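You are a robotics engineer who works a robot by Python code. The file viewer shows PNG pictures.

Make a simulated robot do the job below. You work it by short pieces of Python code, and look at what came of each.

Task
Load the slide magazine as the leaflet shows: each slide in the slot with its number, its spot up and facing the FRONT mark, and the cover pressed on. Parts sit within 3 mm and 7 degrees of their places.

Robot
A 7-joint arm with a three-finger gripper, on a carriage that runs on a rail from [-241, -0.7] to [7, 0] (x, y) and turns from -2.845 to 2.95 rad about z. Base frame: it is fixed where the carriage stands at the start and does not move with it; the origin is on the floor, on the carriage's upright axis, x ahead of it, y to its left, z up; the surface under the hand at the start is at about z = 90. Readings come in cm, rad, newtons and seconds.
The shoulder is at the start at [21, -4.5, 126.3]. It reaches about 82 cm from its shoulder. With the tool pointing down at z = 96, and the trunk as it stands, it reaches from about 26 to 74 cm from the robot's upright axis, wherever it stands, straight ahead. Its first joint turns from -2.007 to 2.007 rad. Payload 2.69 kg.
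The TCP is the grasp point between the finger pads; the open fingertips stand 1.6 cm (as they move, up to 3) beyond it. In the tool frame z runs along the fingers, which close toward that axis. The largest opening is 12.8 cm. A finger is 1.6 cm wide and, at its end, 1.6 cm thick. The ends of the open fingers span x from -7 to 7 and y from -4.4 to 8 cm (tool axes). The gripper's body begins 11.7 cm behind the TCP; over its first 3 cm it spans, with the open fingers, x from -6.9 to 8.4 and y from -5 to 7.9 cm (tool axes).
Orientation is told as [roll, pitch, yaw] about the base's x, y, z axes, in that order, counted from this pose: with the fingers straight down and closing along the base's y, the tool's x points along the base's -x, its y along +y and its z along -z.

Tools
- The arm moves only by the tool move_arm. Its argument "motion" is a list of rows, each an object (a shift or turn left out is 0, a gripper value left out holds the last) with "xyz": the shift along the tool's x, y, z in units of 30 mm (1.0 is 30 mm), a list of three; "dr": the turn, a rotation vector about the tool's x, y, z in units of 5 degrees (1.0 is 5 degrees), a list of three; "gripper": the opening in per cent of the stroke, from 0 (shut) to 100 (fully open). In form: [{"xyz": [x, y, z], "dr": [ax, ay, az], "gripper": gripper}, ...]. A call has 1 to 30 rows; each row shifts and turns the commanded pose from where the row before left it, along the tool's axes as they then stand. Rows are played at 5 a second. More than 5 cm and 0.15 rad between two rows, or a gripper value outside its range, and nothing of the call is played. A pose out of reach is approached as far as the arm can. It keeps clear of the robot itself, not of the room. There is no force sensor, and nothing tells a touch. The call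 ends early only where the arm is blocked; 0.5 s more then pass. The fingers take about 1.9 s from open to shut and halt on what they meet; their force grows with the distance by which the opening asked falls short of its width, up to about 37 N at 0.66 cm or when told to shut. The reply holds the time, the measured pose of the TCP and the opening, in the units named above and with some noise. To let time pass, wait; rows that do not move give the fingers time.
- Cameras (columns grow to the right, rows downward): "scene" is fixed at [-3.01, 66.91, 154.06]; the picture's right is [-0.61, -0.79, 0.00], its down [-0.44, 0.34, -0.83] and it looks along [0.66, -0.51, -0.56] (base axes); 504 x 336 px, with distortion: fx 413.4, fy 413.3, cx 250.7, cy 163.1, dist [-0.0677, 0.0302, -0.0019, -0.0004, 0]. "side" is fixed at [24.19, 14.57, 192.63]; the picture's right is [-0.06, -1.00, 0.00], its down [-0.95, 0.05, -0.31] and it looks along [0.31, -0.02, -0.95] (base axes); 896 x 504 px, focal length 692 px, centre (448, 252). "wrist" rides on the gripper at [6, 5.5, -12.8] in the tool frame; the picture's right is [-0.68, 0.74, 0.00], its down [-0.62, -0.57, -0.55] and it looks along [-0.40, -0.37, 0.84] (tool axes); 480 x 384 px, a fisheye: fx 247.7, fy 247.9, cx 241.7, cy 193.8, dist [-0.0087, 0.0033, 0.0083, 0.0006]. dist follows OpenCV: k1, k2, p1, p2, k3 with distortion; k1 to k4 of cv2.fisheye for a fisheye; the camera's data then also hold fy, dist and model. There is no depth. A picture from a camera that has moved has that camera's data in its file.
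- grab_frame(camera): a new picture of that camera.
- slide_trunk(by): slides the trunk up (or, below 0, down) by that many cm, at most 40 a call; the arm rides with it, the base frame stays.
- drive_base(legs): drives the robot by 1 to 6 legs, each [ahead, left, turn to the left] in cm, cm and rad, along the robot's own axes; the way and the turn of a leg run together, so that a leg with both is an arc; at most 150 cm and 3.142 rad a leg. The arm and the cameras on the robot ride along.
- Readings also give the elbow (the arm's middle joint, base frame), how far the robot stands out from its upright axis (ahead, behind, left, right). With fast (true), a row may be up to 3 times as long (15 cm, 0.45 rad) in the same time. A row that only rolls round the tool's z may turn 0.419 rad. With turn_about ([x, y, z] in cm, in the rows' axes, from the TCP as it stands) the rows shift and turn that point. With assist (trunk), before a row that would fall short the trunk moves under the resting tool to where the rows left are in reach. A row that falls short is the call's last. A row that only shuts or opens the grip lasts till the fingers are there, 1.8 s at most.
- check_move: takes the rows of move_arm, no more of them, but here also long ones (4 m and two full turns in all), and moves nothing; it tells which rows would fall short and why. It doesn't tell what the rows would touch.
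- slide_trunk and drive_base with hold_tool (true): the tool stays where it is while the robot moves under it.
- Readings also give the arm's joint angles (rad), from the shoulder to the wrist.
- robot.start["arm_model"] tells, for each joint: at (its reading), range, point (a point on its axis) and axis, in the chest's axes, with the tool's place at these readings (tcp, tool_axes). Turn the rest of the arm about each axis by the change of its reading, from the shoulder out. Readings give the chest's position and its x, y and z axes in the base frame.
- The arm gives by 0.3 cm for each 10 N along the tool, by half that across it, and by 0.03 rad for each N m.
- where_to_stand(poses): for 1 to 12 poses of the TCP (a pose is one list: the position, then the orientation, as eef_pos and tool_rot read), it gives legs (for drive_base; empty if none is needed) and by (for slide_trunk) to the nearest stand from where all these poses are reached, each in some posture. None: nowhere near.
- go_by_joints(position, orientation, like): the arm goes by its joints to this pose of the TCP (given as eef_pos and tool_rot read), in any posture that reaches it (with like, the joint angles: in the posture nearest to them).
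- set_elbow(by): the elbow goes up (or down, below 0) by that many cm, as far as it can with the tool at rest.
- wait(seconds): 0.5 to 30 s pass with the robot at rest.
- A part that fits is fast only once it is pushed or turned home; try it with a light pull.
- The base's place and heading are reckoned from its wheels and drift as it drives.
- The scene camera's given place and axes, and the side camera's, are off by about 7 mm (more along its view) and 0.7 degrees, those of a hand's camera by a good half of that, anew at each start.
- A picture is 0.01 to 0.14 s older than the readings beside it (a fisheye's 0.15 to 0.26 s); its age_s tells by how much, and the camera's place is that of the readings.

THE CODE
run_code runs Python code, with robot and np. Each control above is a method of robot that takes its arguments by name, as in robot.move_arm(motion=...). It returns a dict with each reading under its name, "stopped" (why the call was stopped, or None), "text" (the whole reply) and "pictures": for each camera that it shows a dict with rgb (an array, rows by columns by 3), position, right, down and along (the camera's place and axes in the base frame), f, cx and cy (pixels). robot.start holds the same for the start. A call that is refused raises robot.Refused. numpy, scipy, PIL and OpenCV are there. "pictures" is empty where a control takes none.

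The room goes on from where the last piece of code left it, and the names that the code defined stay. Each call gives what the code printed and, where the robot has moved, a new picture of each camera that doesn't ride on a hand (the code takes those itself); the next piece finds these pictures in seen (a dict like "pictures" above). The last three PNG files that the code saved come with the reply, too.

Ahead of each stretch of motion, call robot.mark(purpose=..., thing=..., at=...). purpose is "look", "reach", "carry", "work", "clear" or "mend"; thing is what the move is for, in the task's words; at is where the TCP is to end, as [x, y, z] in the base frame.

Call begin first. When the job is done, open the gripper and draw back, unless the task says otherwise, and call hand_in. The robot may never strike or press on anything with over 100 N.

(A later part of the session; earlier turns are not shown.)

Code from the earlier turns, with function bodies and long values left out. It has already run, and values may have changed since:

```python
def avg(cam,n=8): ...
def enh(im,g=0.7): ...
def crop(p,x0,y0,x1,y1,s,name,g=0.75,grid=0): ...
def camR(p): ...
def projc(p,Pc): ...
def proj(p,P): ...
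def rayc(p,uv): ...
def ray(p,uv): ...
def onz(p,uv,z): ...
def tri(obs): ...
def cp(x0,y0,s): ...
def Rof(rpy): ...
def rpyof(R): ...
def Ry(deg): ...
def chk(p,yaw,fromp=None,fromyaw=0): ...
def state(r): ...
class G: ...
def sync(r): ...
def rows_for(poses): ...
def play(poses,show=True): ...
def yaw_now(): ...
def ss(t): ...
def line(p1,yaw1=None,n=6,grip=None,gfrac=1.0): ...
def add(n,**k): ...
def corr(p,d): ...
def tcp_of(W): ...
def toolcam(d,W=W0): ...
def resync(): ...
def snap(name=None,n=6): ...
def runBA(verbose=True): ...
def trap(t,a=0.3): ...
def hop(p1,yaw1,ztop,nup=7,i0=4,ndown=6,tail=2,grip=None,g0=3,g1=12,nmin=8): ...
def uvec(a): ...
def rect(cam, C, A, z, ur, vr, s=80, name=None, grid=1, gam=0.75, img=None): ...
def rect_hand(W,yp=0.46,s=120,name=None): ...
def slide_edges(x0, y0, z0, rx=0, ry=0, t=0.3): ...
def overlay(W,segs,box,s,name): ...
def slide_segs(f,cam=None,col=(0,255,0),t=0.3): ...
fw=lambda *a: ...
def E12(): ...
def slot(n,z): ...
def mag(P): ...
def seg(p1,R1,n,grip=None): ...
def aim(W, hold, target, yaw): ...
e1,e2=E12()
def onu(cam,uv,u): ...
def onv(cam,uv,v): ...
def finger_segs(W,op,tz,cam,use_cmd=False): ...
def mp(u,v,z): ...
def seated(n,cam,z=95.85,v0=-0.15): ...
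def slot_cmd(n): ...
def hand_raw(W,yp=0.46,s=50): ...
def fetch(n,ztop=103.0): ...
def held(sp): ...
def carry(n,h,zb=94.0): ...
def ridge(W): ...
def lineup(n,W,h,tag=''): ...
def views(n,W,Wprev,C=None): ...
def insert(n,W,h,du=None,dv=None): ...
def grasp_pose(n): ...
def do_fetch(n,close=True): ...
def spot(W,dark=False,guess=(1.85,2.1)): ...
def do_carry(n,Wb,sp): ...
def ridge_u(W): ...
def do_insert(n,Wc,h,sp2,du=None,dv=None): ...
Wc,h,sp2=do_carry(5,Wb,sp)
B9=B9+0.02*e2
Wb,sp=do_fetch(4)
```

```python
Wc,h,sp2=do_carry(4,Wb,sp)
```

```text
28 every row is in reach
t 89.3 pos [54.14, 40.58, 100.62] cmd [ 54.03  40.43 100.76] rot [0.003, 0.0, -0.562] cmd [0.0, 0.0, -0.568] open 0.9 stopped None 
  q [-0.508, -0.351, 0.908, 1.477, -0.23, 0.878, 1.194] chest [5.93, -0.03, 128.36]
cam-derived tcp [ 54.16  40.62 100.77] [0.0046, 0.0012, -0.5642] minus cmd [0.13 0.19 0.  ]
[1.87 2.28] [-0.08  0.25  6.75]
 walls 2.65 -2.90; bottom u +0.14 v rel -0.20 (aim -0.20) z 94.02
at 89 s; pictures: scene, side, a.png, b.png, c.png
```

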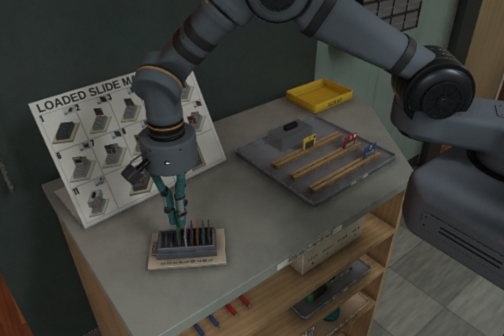

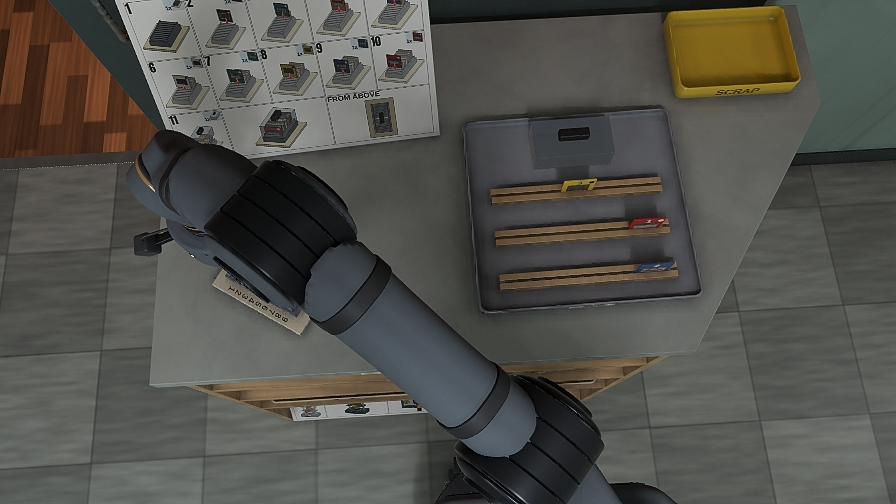

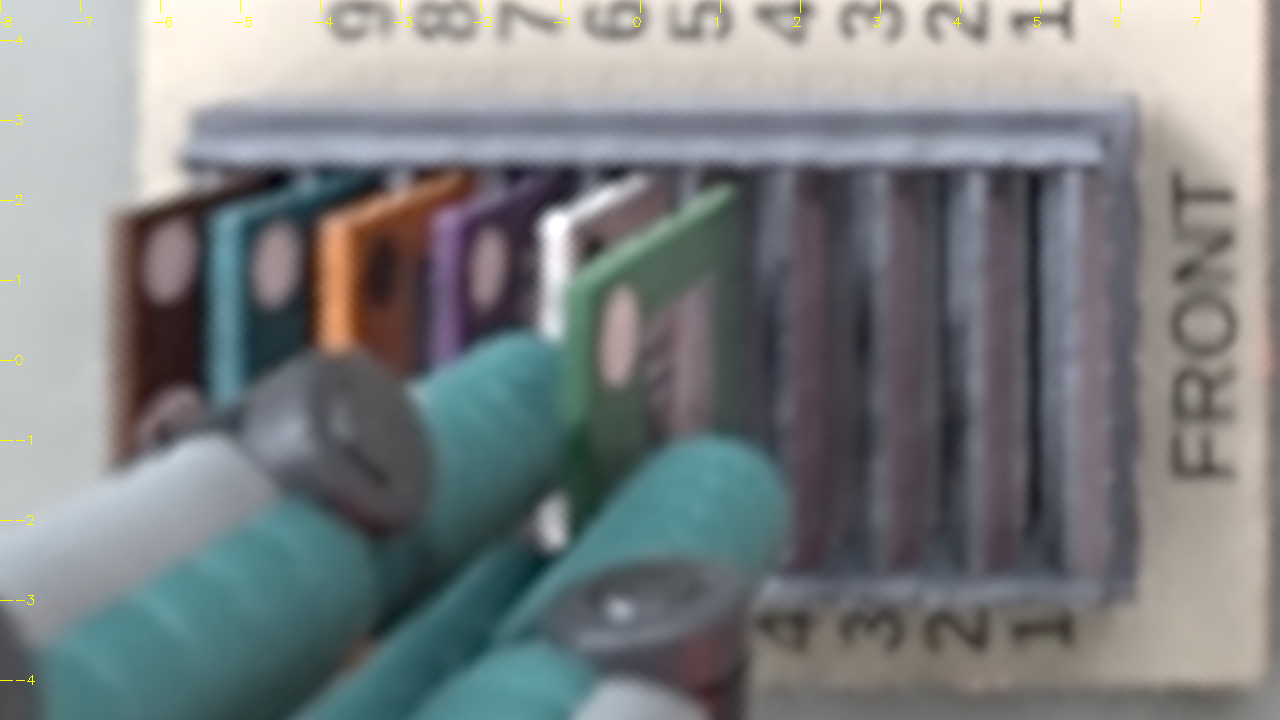

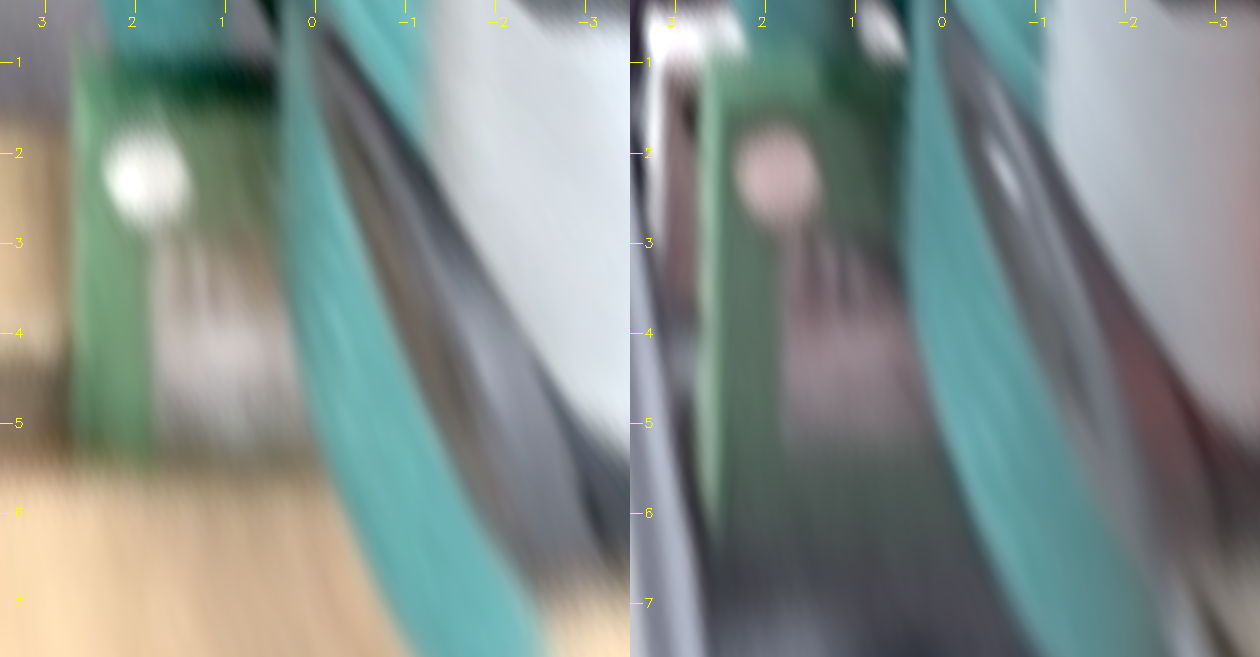

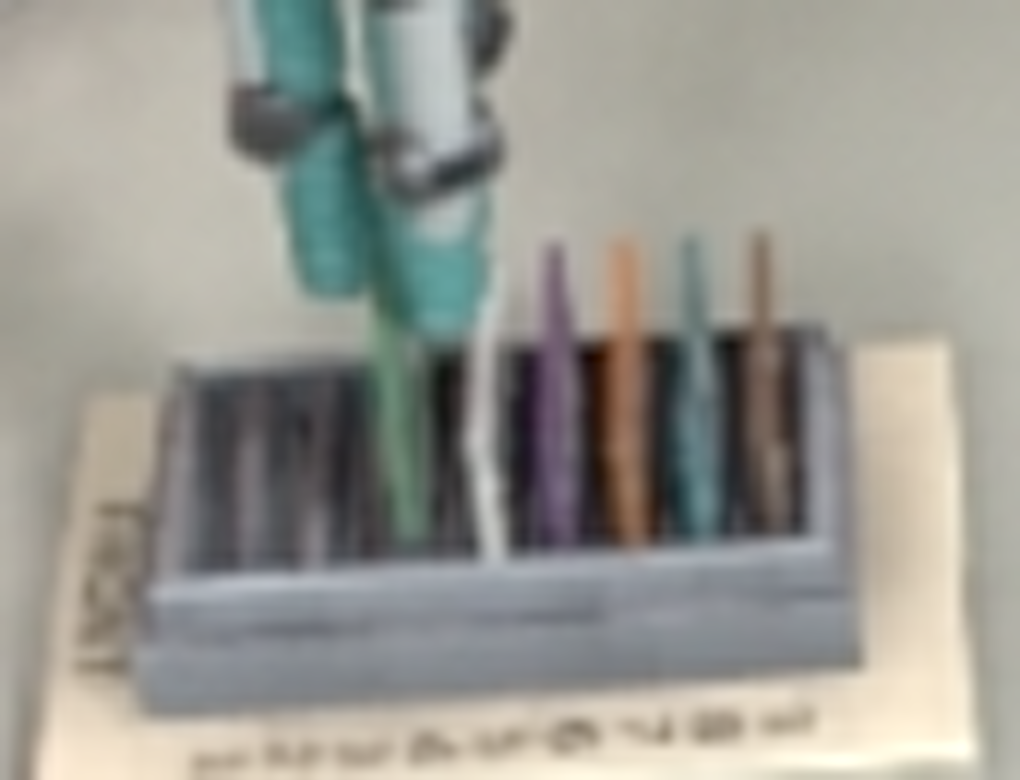

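```python
We=do_insert(4,Wc,h,sp2,du=-0.03,dv=0.0)
```

```text
correction u,v -0.03 0.0
t 90.7 pos [54.05, 40.46, 99.2] cmd [54.02 40.4  99.28] rot [0.003, 0.0, -0.562] cmd [0.0, 0.0, -0.568] open 0.9 stopped None 
  q [-0.508, -0.353, 0.939, 1.48, -0.22, 0.836, 1.206] chest [5.93, -0.03, 128.36]
cam-derived tcp [54.02 40.58 99.33] [0.0045, 0.0008, -0.5635] minus cmd [0.01 0.18 0.05]
spot shift [-0.  0.]
 walls 2.74 -2.79; bottom u +0.04 v rel -0.20 (aim -0.20) z 92.59
t 91.5 pos [54.15, 40.51, 99.18] cmd [54.02 40.4  99.28] rot [-0.002, 0.0, -0.567] cmd [0.0, 0.0, -0.568] open 1.62 stopped None 
  q [-0.511, -0.347, 0.946, 1.466, -0.223, 0.85, 1.201] chest [5.94, -0.04, 128.36]
cam-derived tcp [54.13 40.61 99.07] [-0.0015, 0.0035, -0.5642] minus cmd [ 0.11  0.2  -0.21]
at 92 s; pictures: scene, side, a.png, b.png
```

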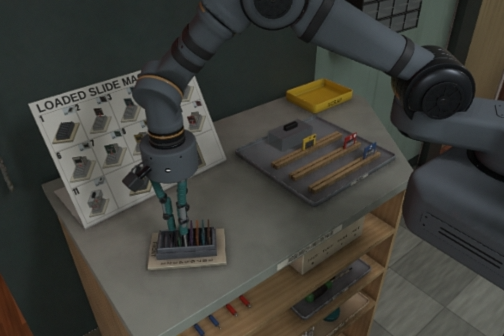

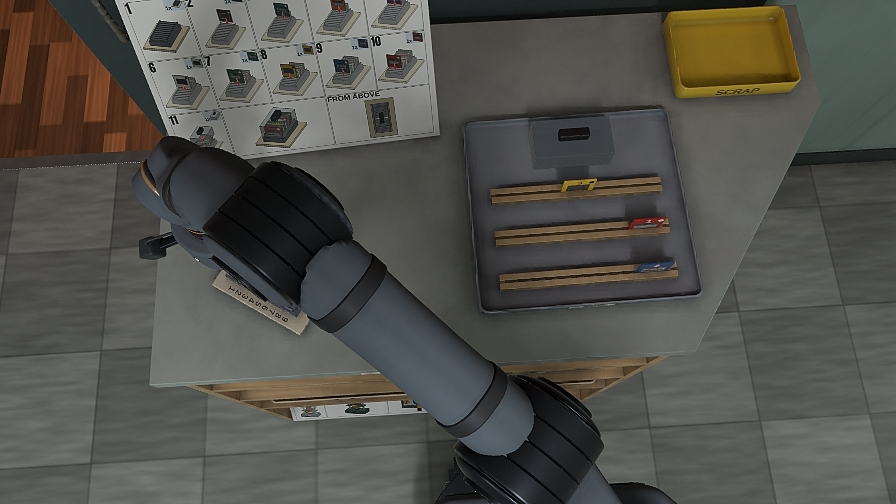

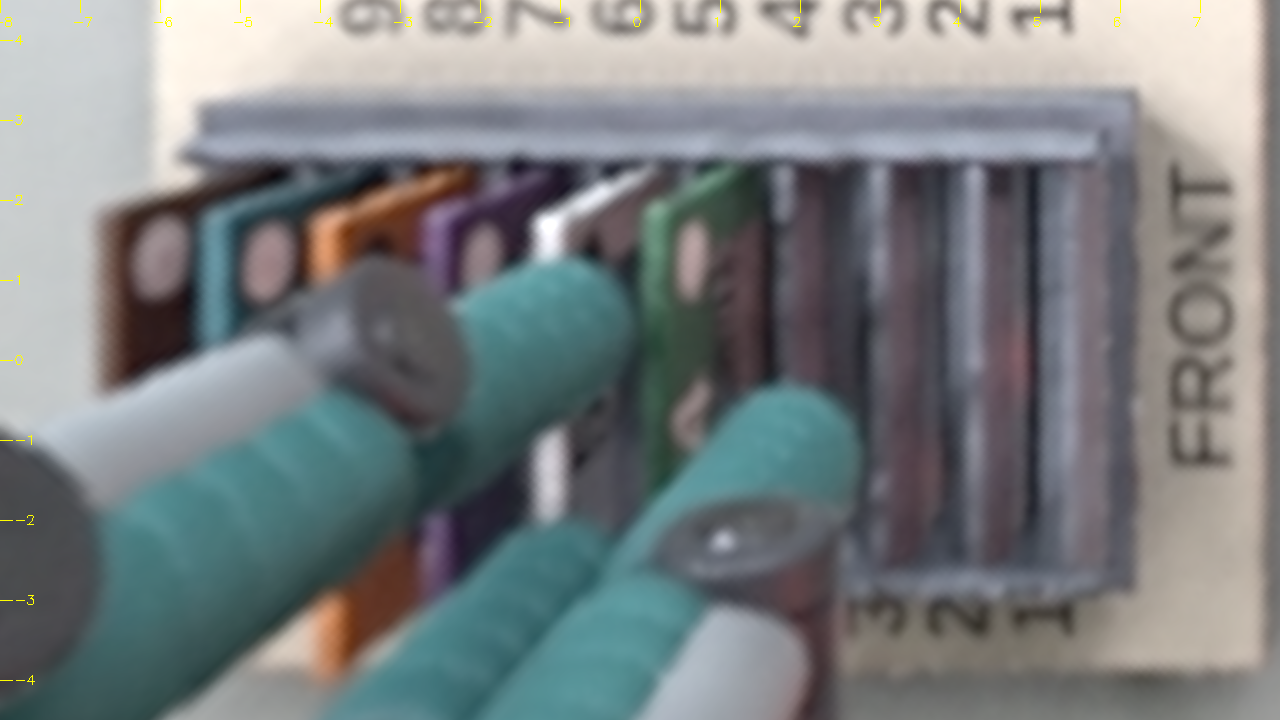

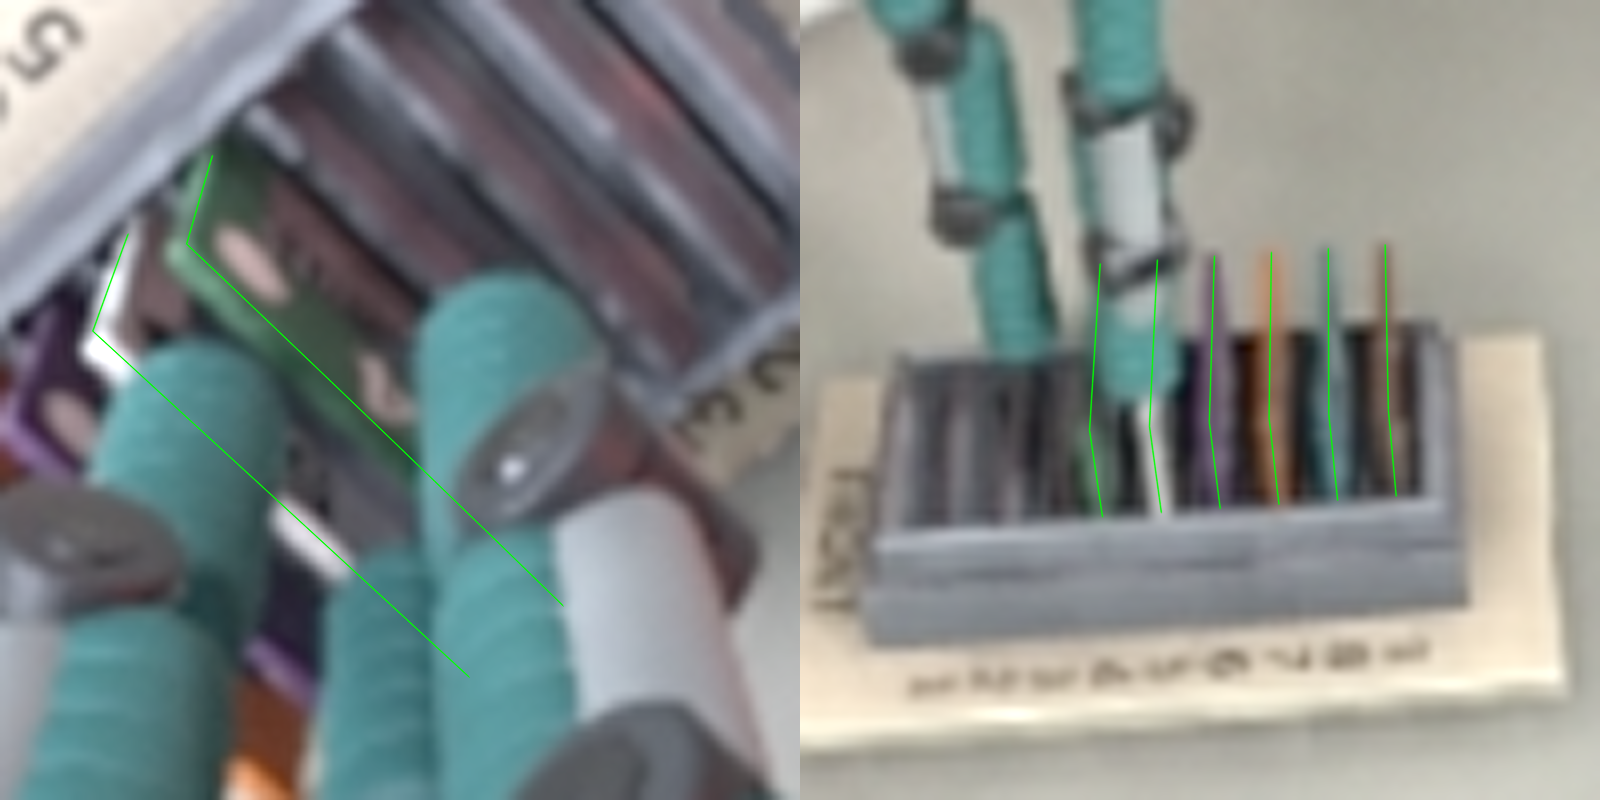

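```python
Wb,sp=do_fetch(3); WY=Wb
_=crop(WY,20,130,240,350,5,'c.png',grid=20)
```

```text
27 every row is in reach
t 97.2 pos [65.61, -7.67, 97.16] cmd [65.53 -7.71 97.12] rot [0.0, -0.001, 1.592] cmd [0.0, 0.0, 1.591] open 3.08 stopped None 
  q [0.442, -0.417, 0.895, 1.719, -0.155, 0.613, -1.775] chest [5.94, -0.04, 128.36]
cam-derived tcp [65.51 -7.88 97.11] [0.0009, 0.0003, 1.5919] minus cmd [-0.01 -0.17 -0.01]
spot before closing [1.71 2.8 ]
t 98.4 pos [65.49, -7.63, 97.13] cmd [65.53 -7.71 97.12] rot [0.001, -0.001, 1.592] cmd [0.0, 0.0, 1.591] open 0.87 stopped None 
  q [0.442, -0.415, 0.897, 1.717, -0.155, 0.614, -1.775] chest [5.92, -0.03, 128.36]
cam-derived tcp [65.45 -7.88 97.09] [0.003, 0.0, 1.5914] minus cmd [-0.08 -0.17 -0.03]
spot held [1.78 2.31] [-0.18  0.25  6.78]
at 98 s; pictures: scene, side, a.png, b.png, c.png
```

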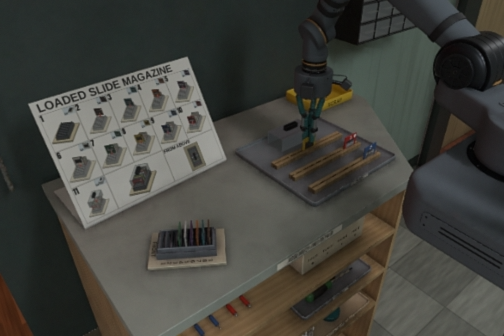

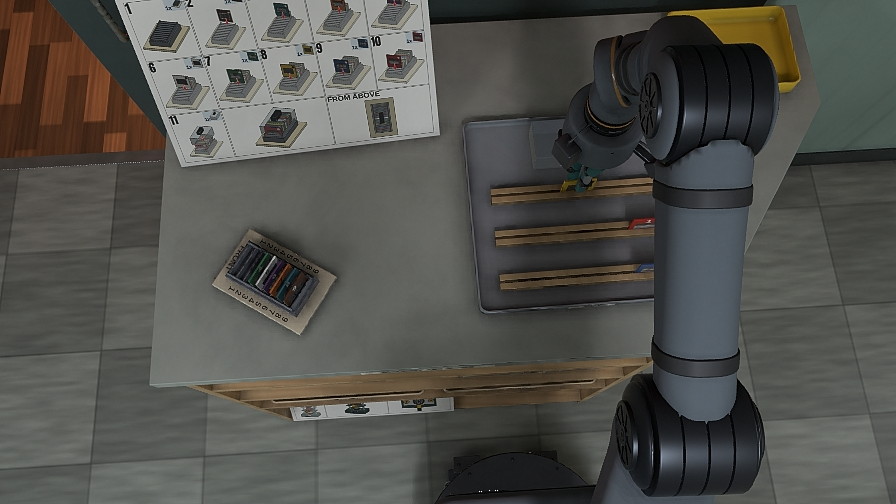

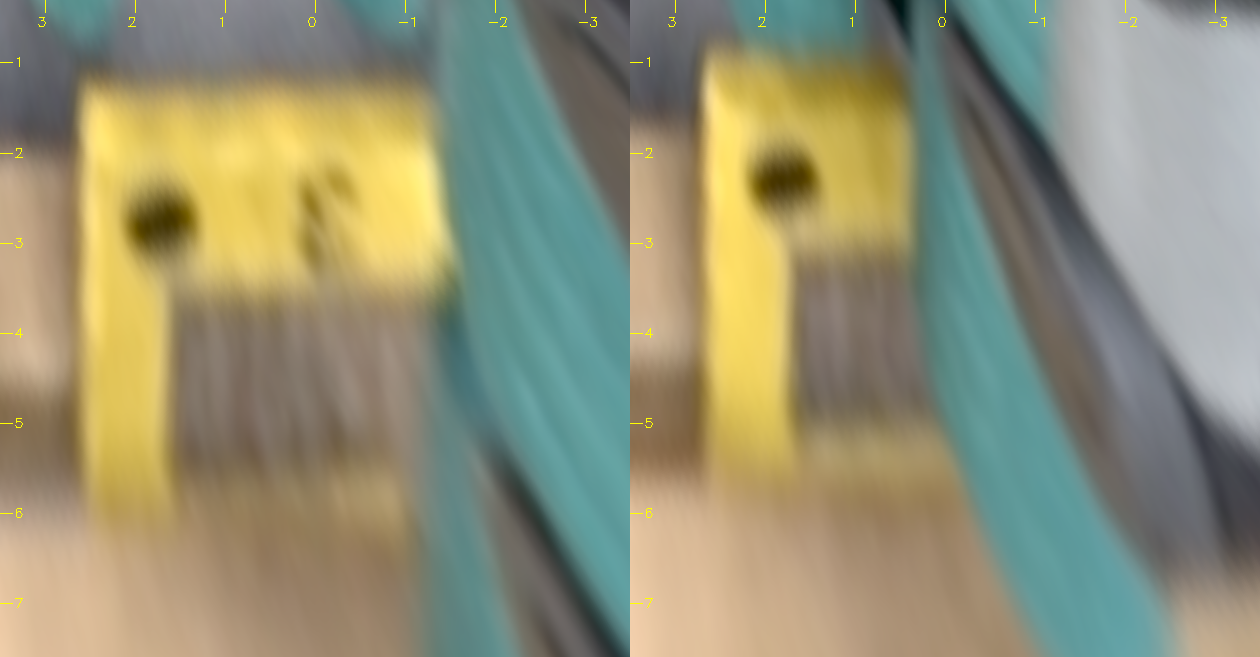

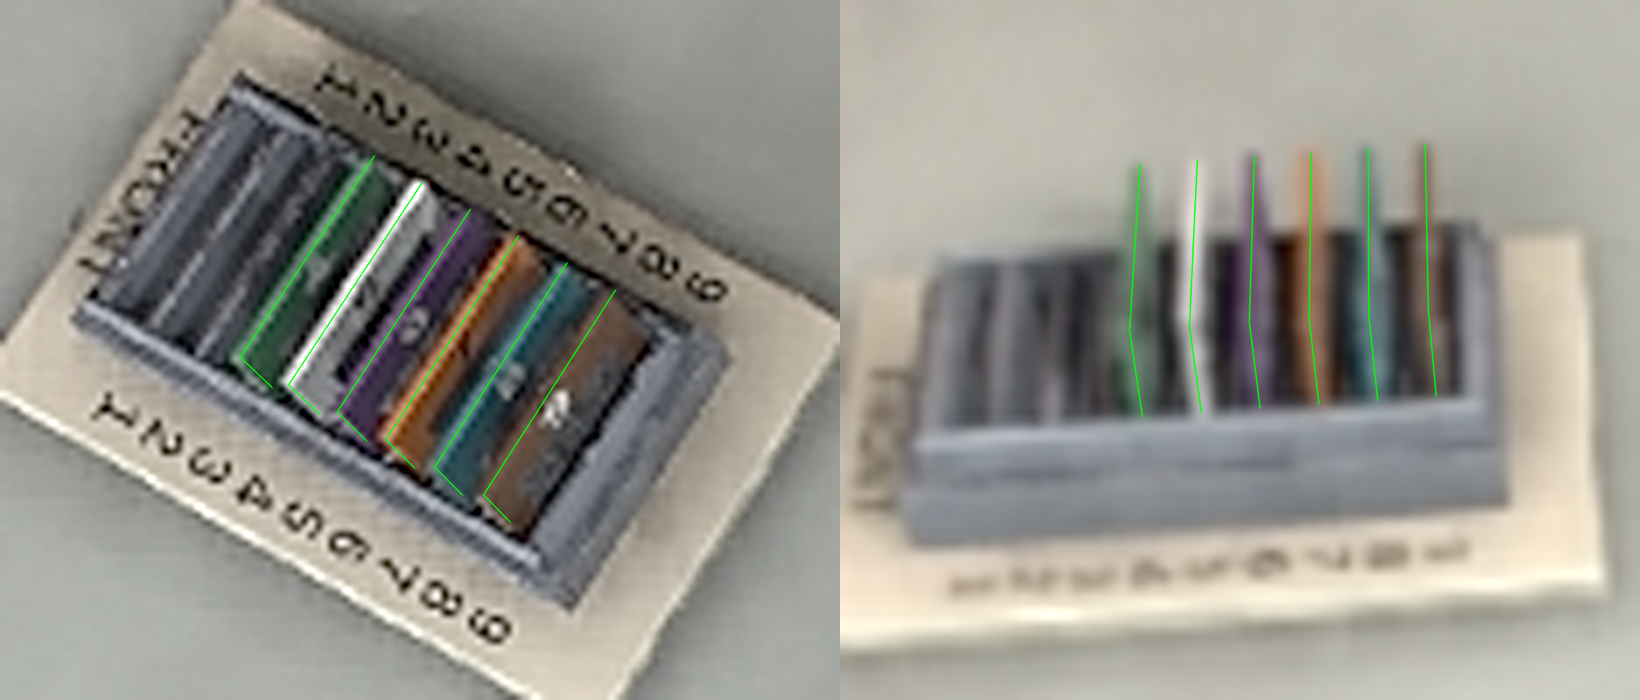

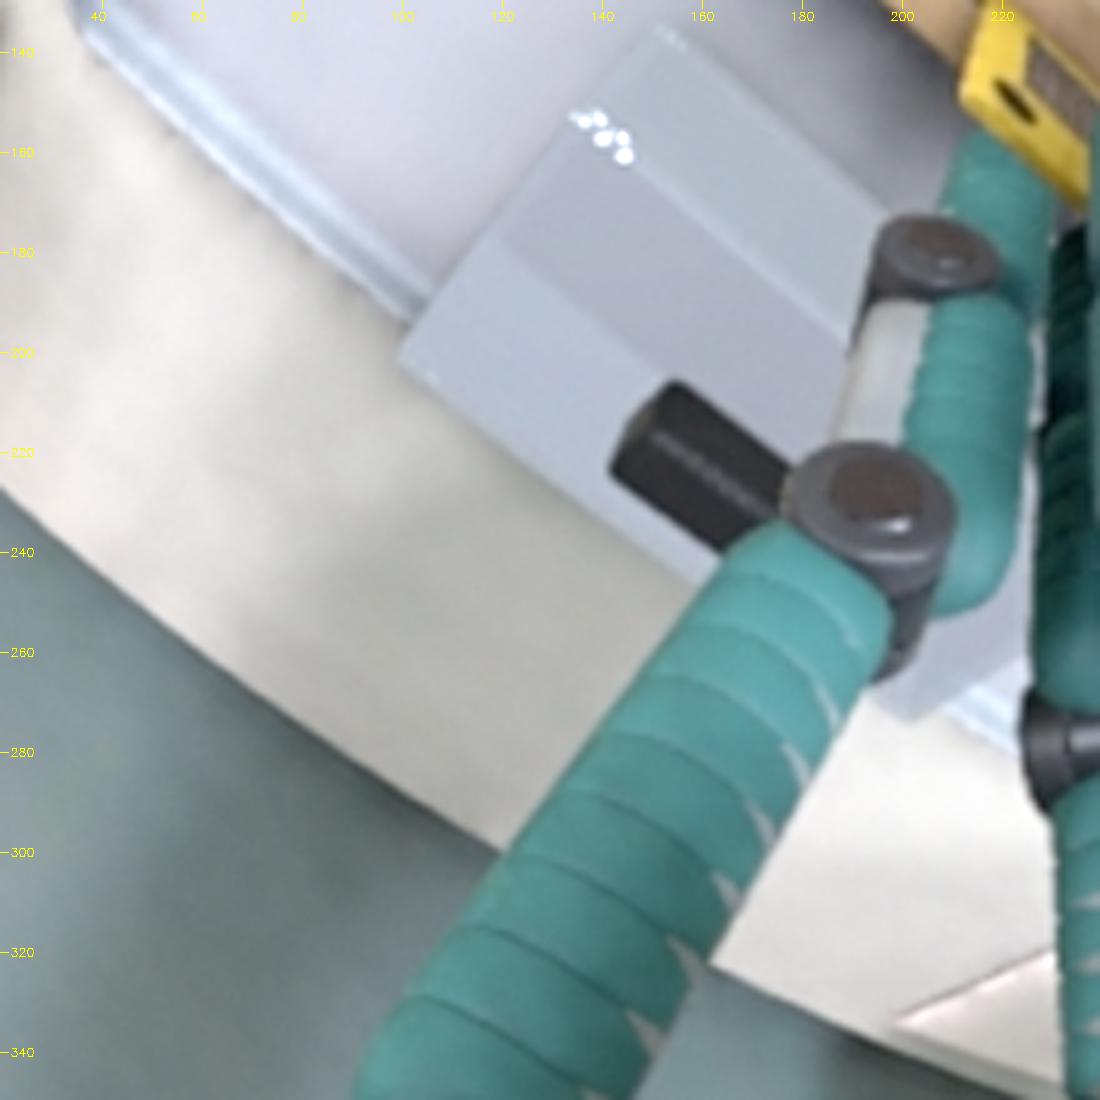

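```python
Wc,h,sp2=do_carry(3,Wb,sp)
```

```text
28 every row is in reach
t 104.3 pos [54.66, 41.6, 100.73] cmd [ 54.59  41.5  100.78] rot [-0.001, 0.001, -0.563] cmd [0.0, 0.0, -0.568] open 0.87 stopped None 
  q [-0.552, -0.298, 0.937, 1.405, -0.246, 0.932, 1.168] chest [5.94, -0.03, 128.36]
cam-derived tcp [ 54.68  41.67 100.71] [-0.0009, 0.0004, -0.5631] minus cmd [ 0.1   0.17 -0.07]
[1.79 2.3 ] [-0.16  0.25  6.77]
 walls 2.70 -2.81; bottom u +0.08 v rel -0.21 (aim -0.20) z 93.94
at 104 s; pictures: scene, side, a.png, b.png, c.png
```

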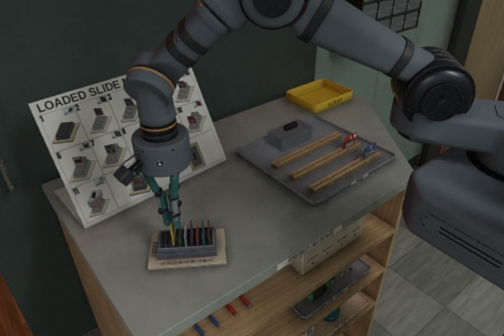

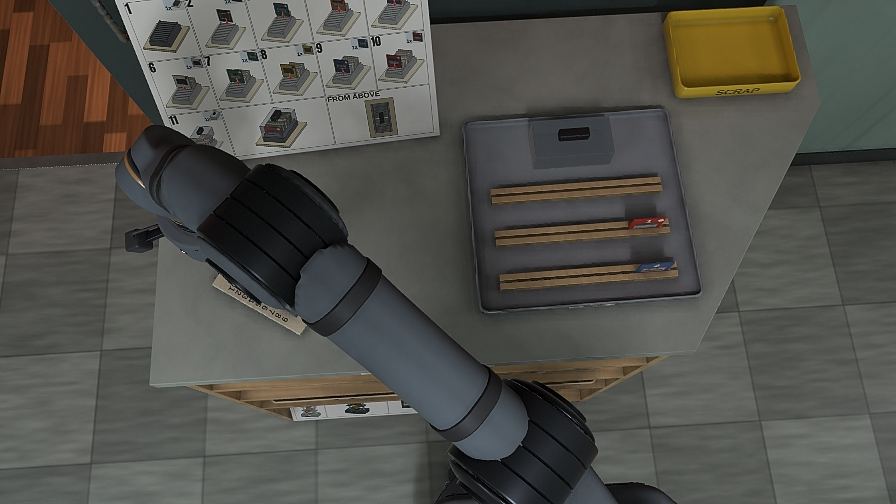

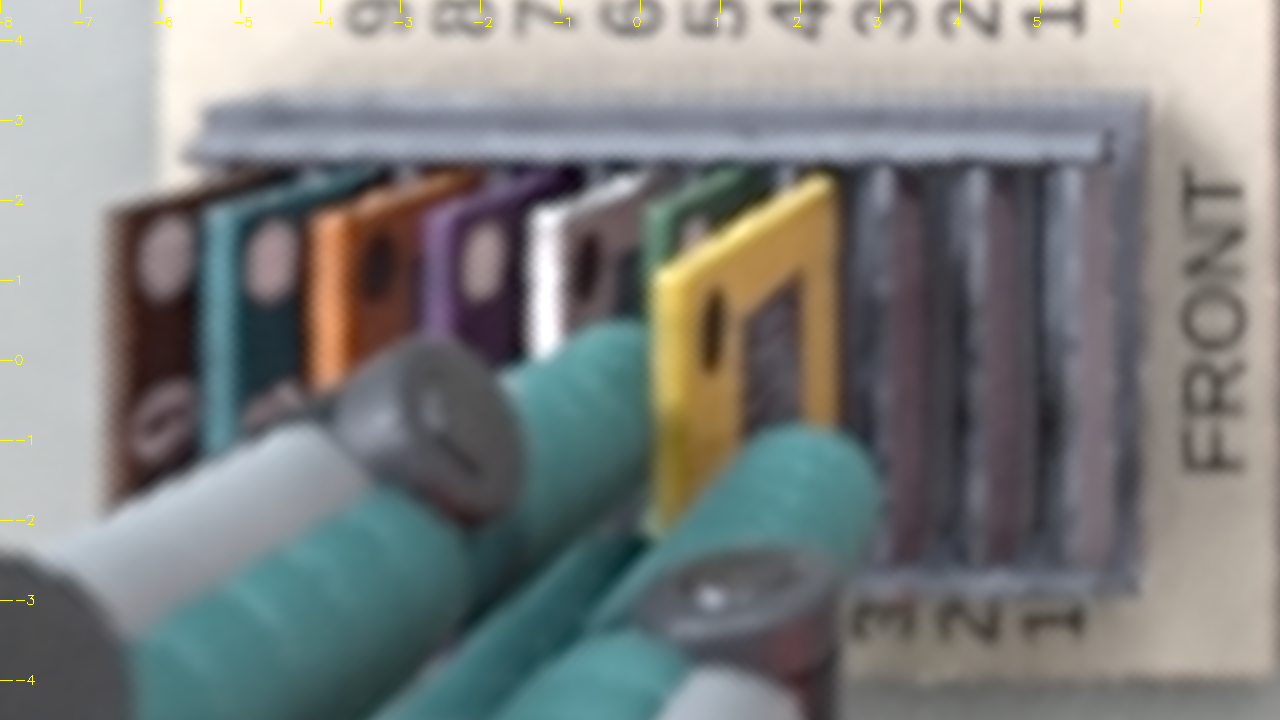

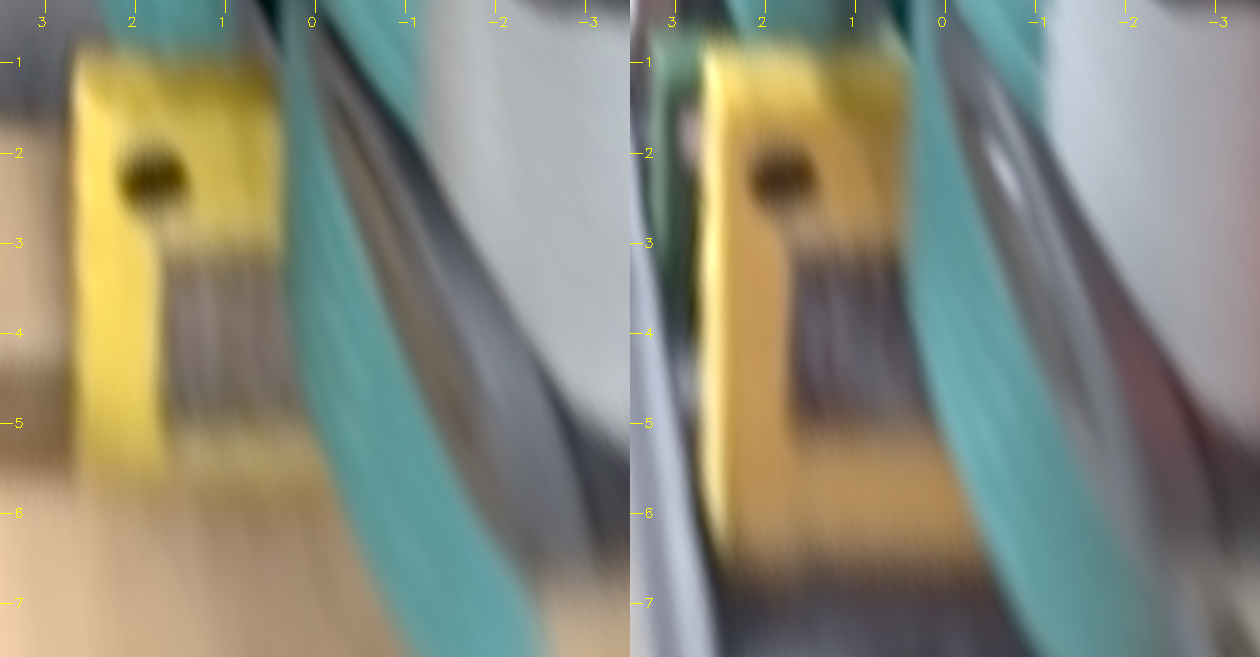

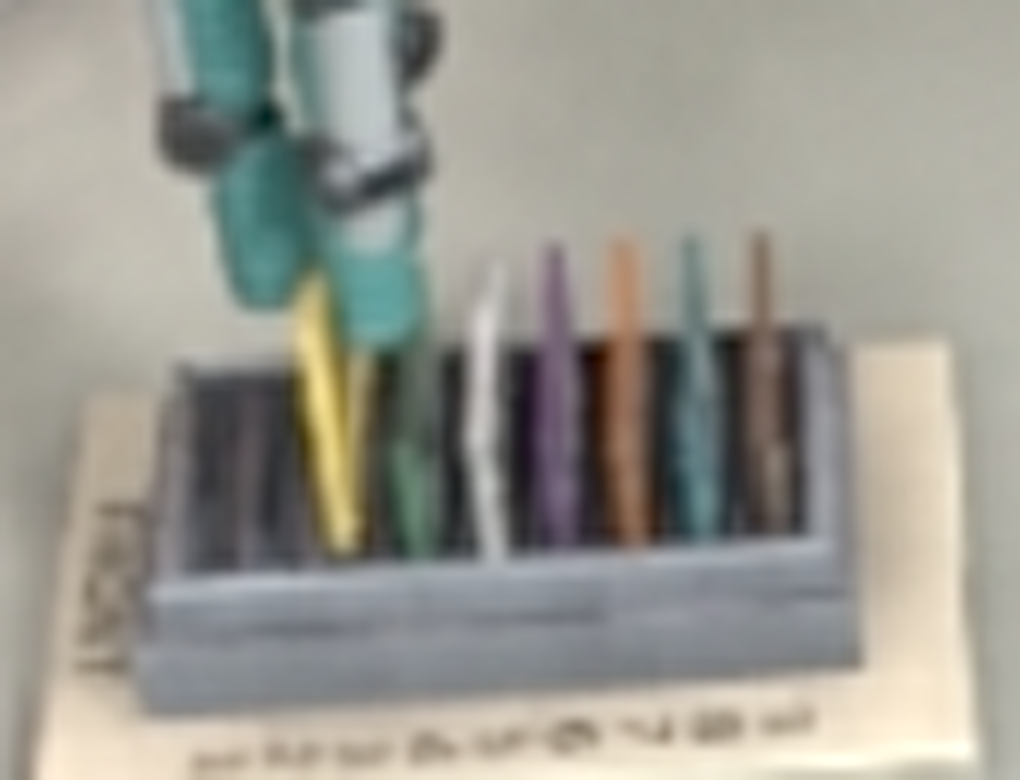

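```python
We=do_insert(3,Wc,h,sp2,du=0.0,dv=0.01)
```

```text
correction u,v 0.0 0.01
t 105.7 pos [54.72, 41.62, 99.32] cmd [54.58 41.51 99.28] rot [0.0, 0.0, -0.572] cmd [0.0, 0.0, -0.568] open 0.87 stopped None 
  q [-0.553, -0.298, 0.97, 1.405, -0.236, 0.894, 1.187] chest [5.94, -0.03, 128.36]
cam-derived tcp [54.61 41.53 99.29] [-0.0019, 0.0004, -0.5717] minus cmd [0.03 0.02 0.01]
spot shift [ 0. -0.]
 walls 2.64 -2.87; bottom u -0.10 v rel -0.17 (aim -0.20) z 92.52
t 106.5 pos [54.72, 41.62, 99.31] cmd [54.58 41.51 99.28] rot [0.0, 0.0, -0.572] cmd [0.0, 0.0, -0.568] open 1.66 stopped None 
  q [-0.553, -0.298, 0.97, 1.405, -0.236, 0.894, 1.187] chest [5.94, -0.03, 128.36]
cam-derived tcp [54.6  41.53 99.28] [-0.002, 0.0004, -0.5718] minus cmd [ 0.02  0.02 -0.  ]
at 107 s; pictures: scene, side, a.png, b.png
```

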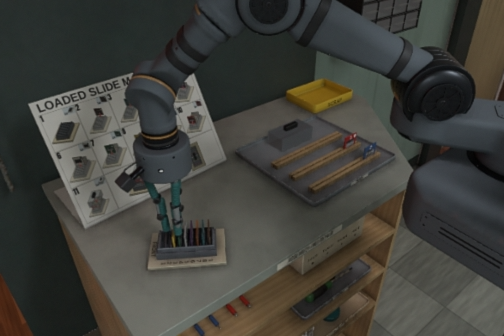

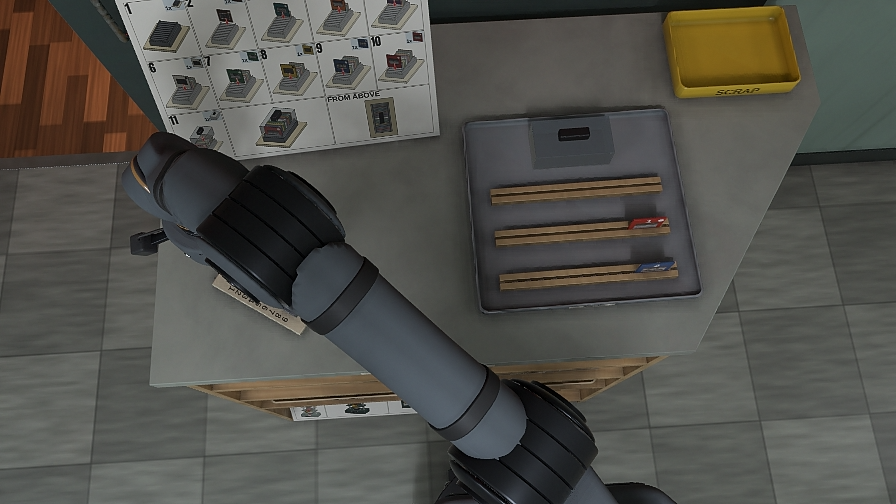

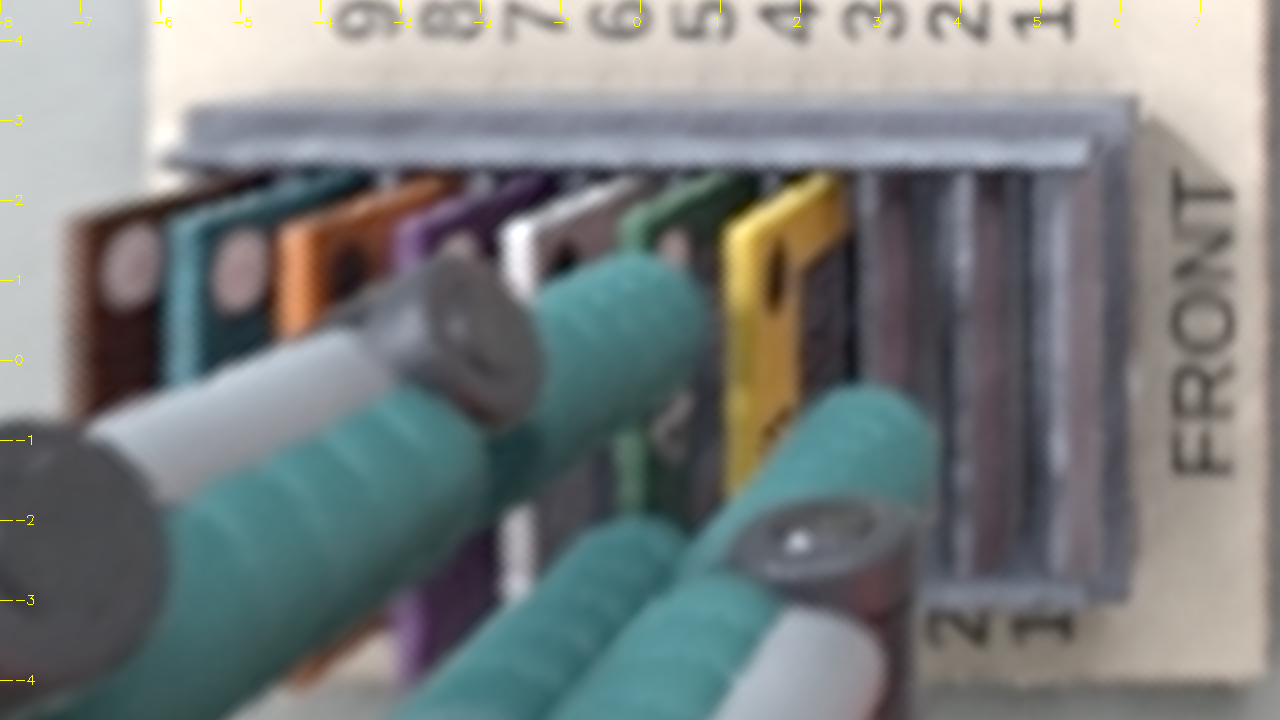

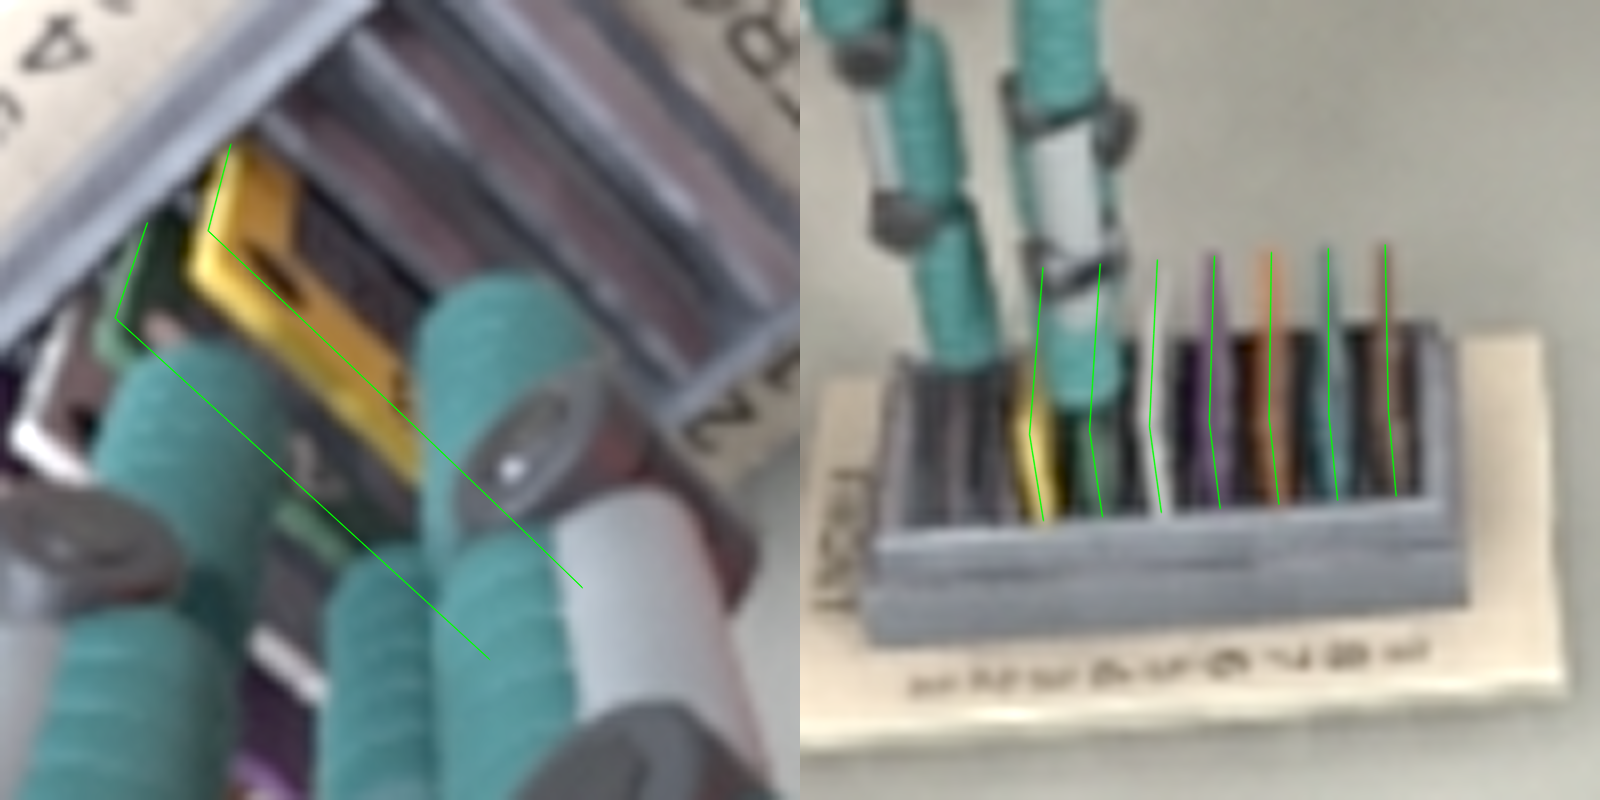

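```python
Wb,sp=do_fetch(2)
```

```text
25 every row is in reach
t 111.9 pos [51.11, -17.35, 97.16] cmd [ 51.01 -17.48  97.12] rot [0.001, 0.001, -1.551] cmd [0.0, 0.0, -1.551] open 3.06 stopped None 
  q [0.476, -0.089, 0.703, 2.339, -0.007, 0.113, 1.115] chest [5.93, -0.04, 128.4]
cam-derived tcp [ 51.2  -17.42  97.14] [0.0027, 0.0014, -1.5516] minus cmd [0.19 0.06 0.02]
spot before closing [1.79 2.18]
t 112.9 pos [51.11, -17.34, 97.16] cmd [ 51.01 -17.48  97.12] rot [0.001, 0.001, -1.551] cmd [0.0, 0.0, -1.551] open 0.88 stopped None 
  q [0.476, -0.089, 0.703, 2.337, -0.01, 0.113, 1.117] chest [5.94, -0.04, 128.4]
cam-derived tcp [ 51.21 -17.42  97.13] [0.0023, 0.0012, -1.5514] minus cmd [0.2  0.06 0.01]
spot held [1.76 2.35] [-0.19  0.25  6.82]
at 113 s; pictures: scene, side, a.png, b.png
```

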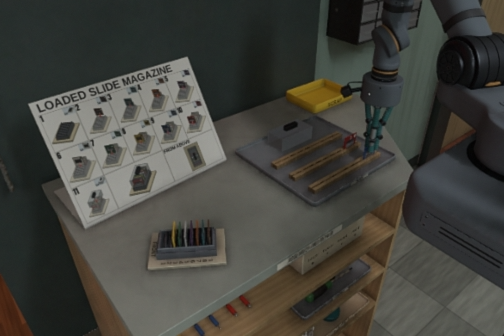

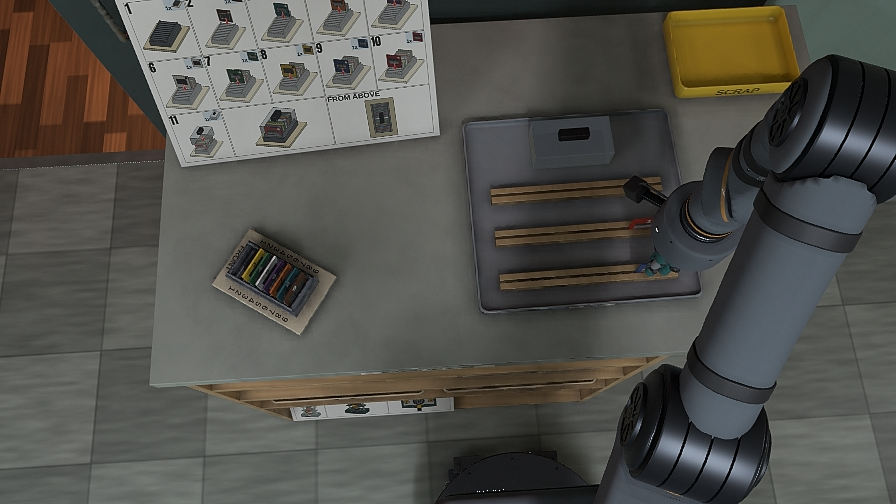

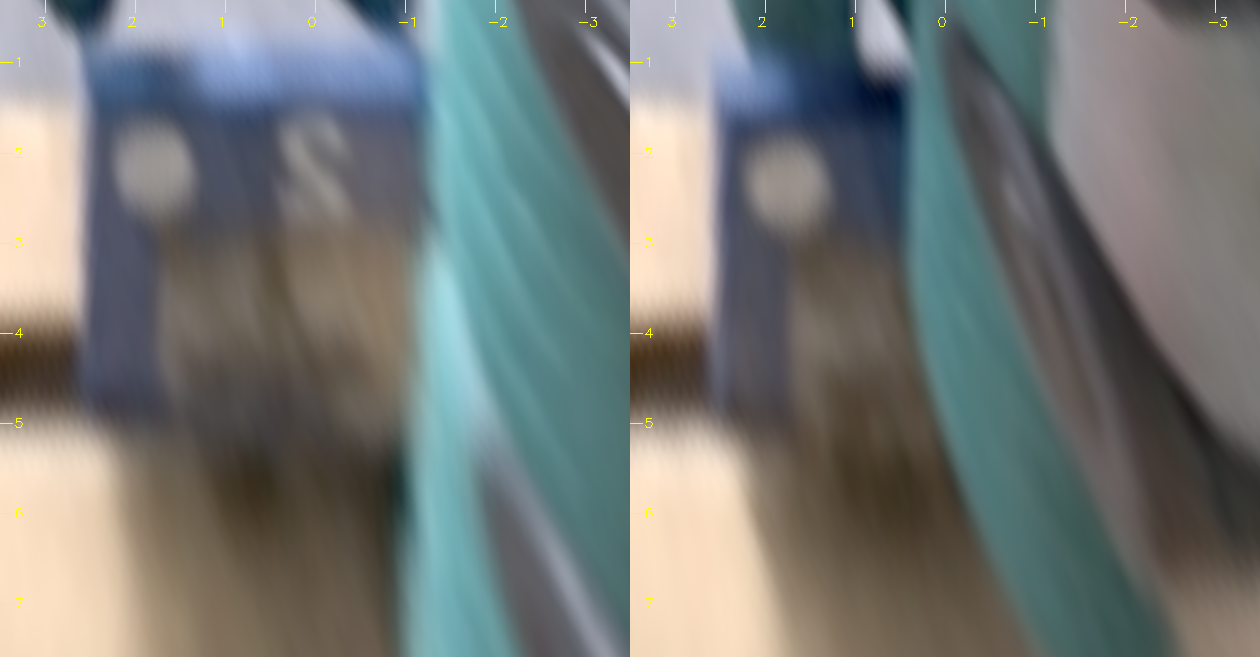

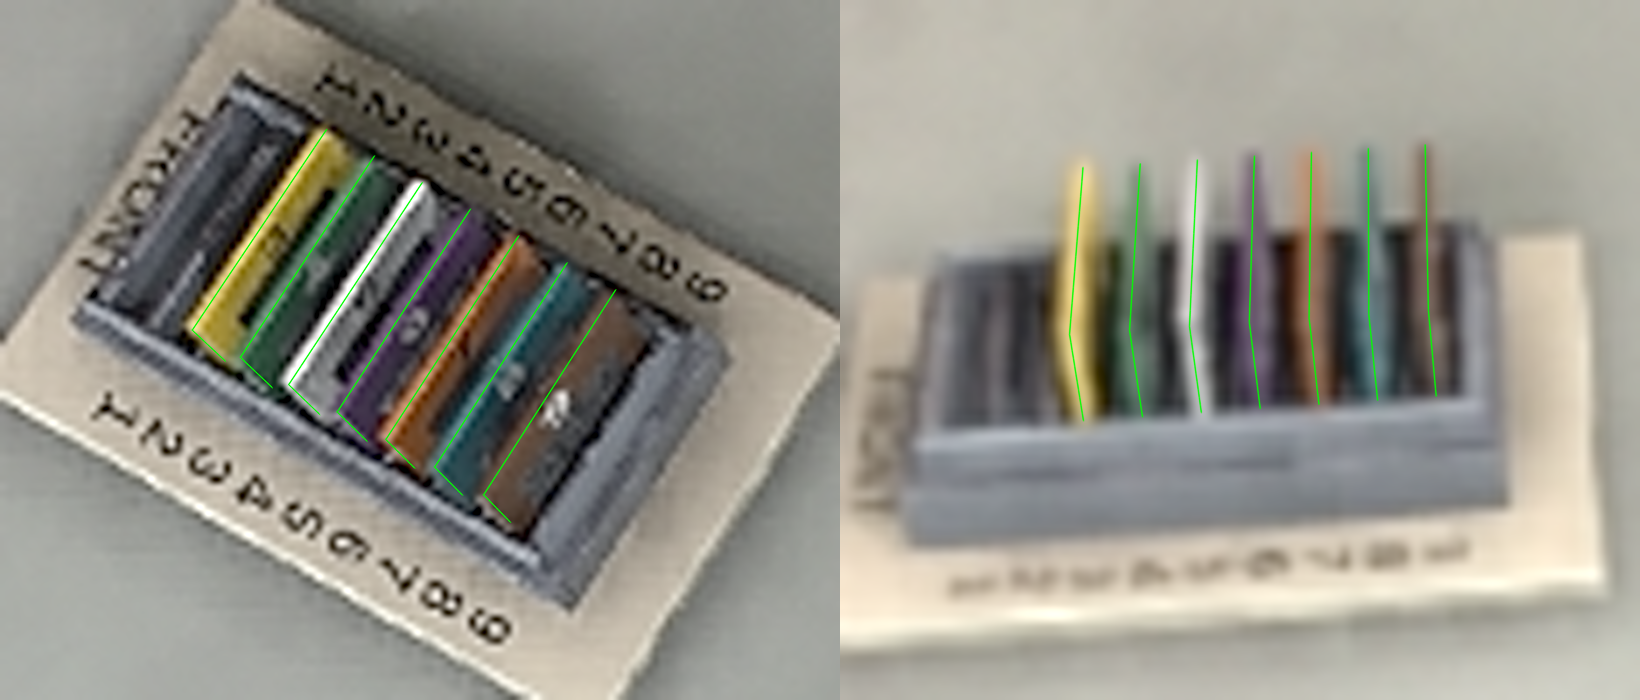

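```python
Wc,h,sp2=do_carry(2,Wb,sp)
```

```text
26 every row is in reach
t 118.4 pos [55.22, 42.56, 100.79] cmd [ 55.22  42.52 100.82] rot [-0.002, -0.004, -0.572] cmd [0.0, 0.0, -0.568] open 0.88 stopped None 
  q [-0.52, -0.351, 0.981, 1.307, -0.271, 0.998, 1.178] chest [6.0, 0.11, 128.28]
cam-derived tcp [ 55.19  42.59 100.75] [-0.0008, -0.0026, -0.5705] minus cmd [-0.03  0.07 -0.07]
[1.77 2.33] [-0.18  0.25  6.8 ]
 walls 2.65 -2.89; bottom u -0.08 v rel -0.13 (aim -0.20) z 93.95
at 118 s; pictures: scene, side, a.png, b.png, c.png
```

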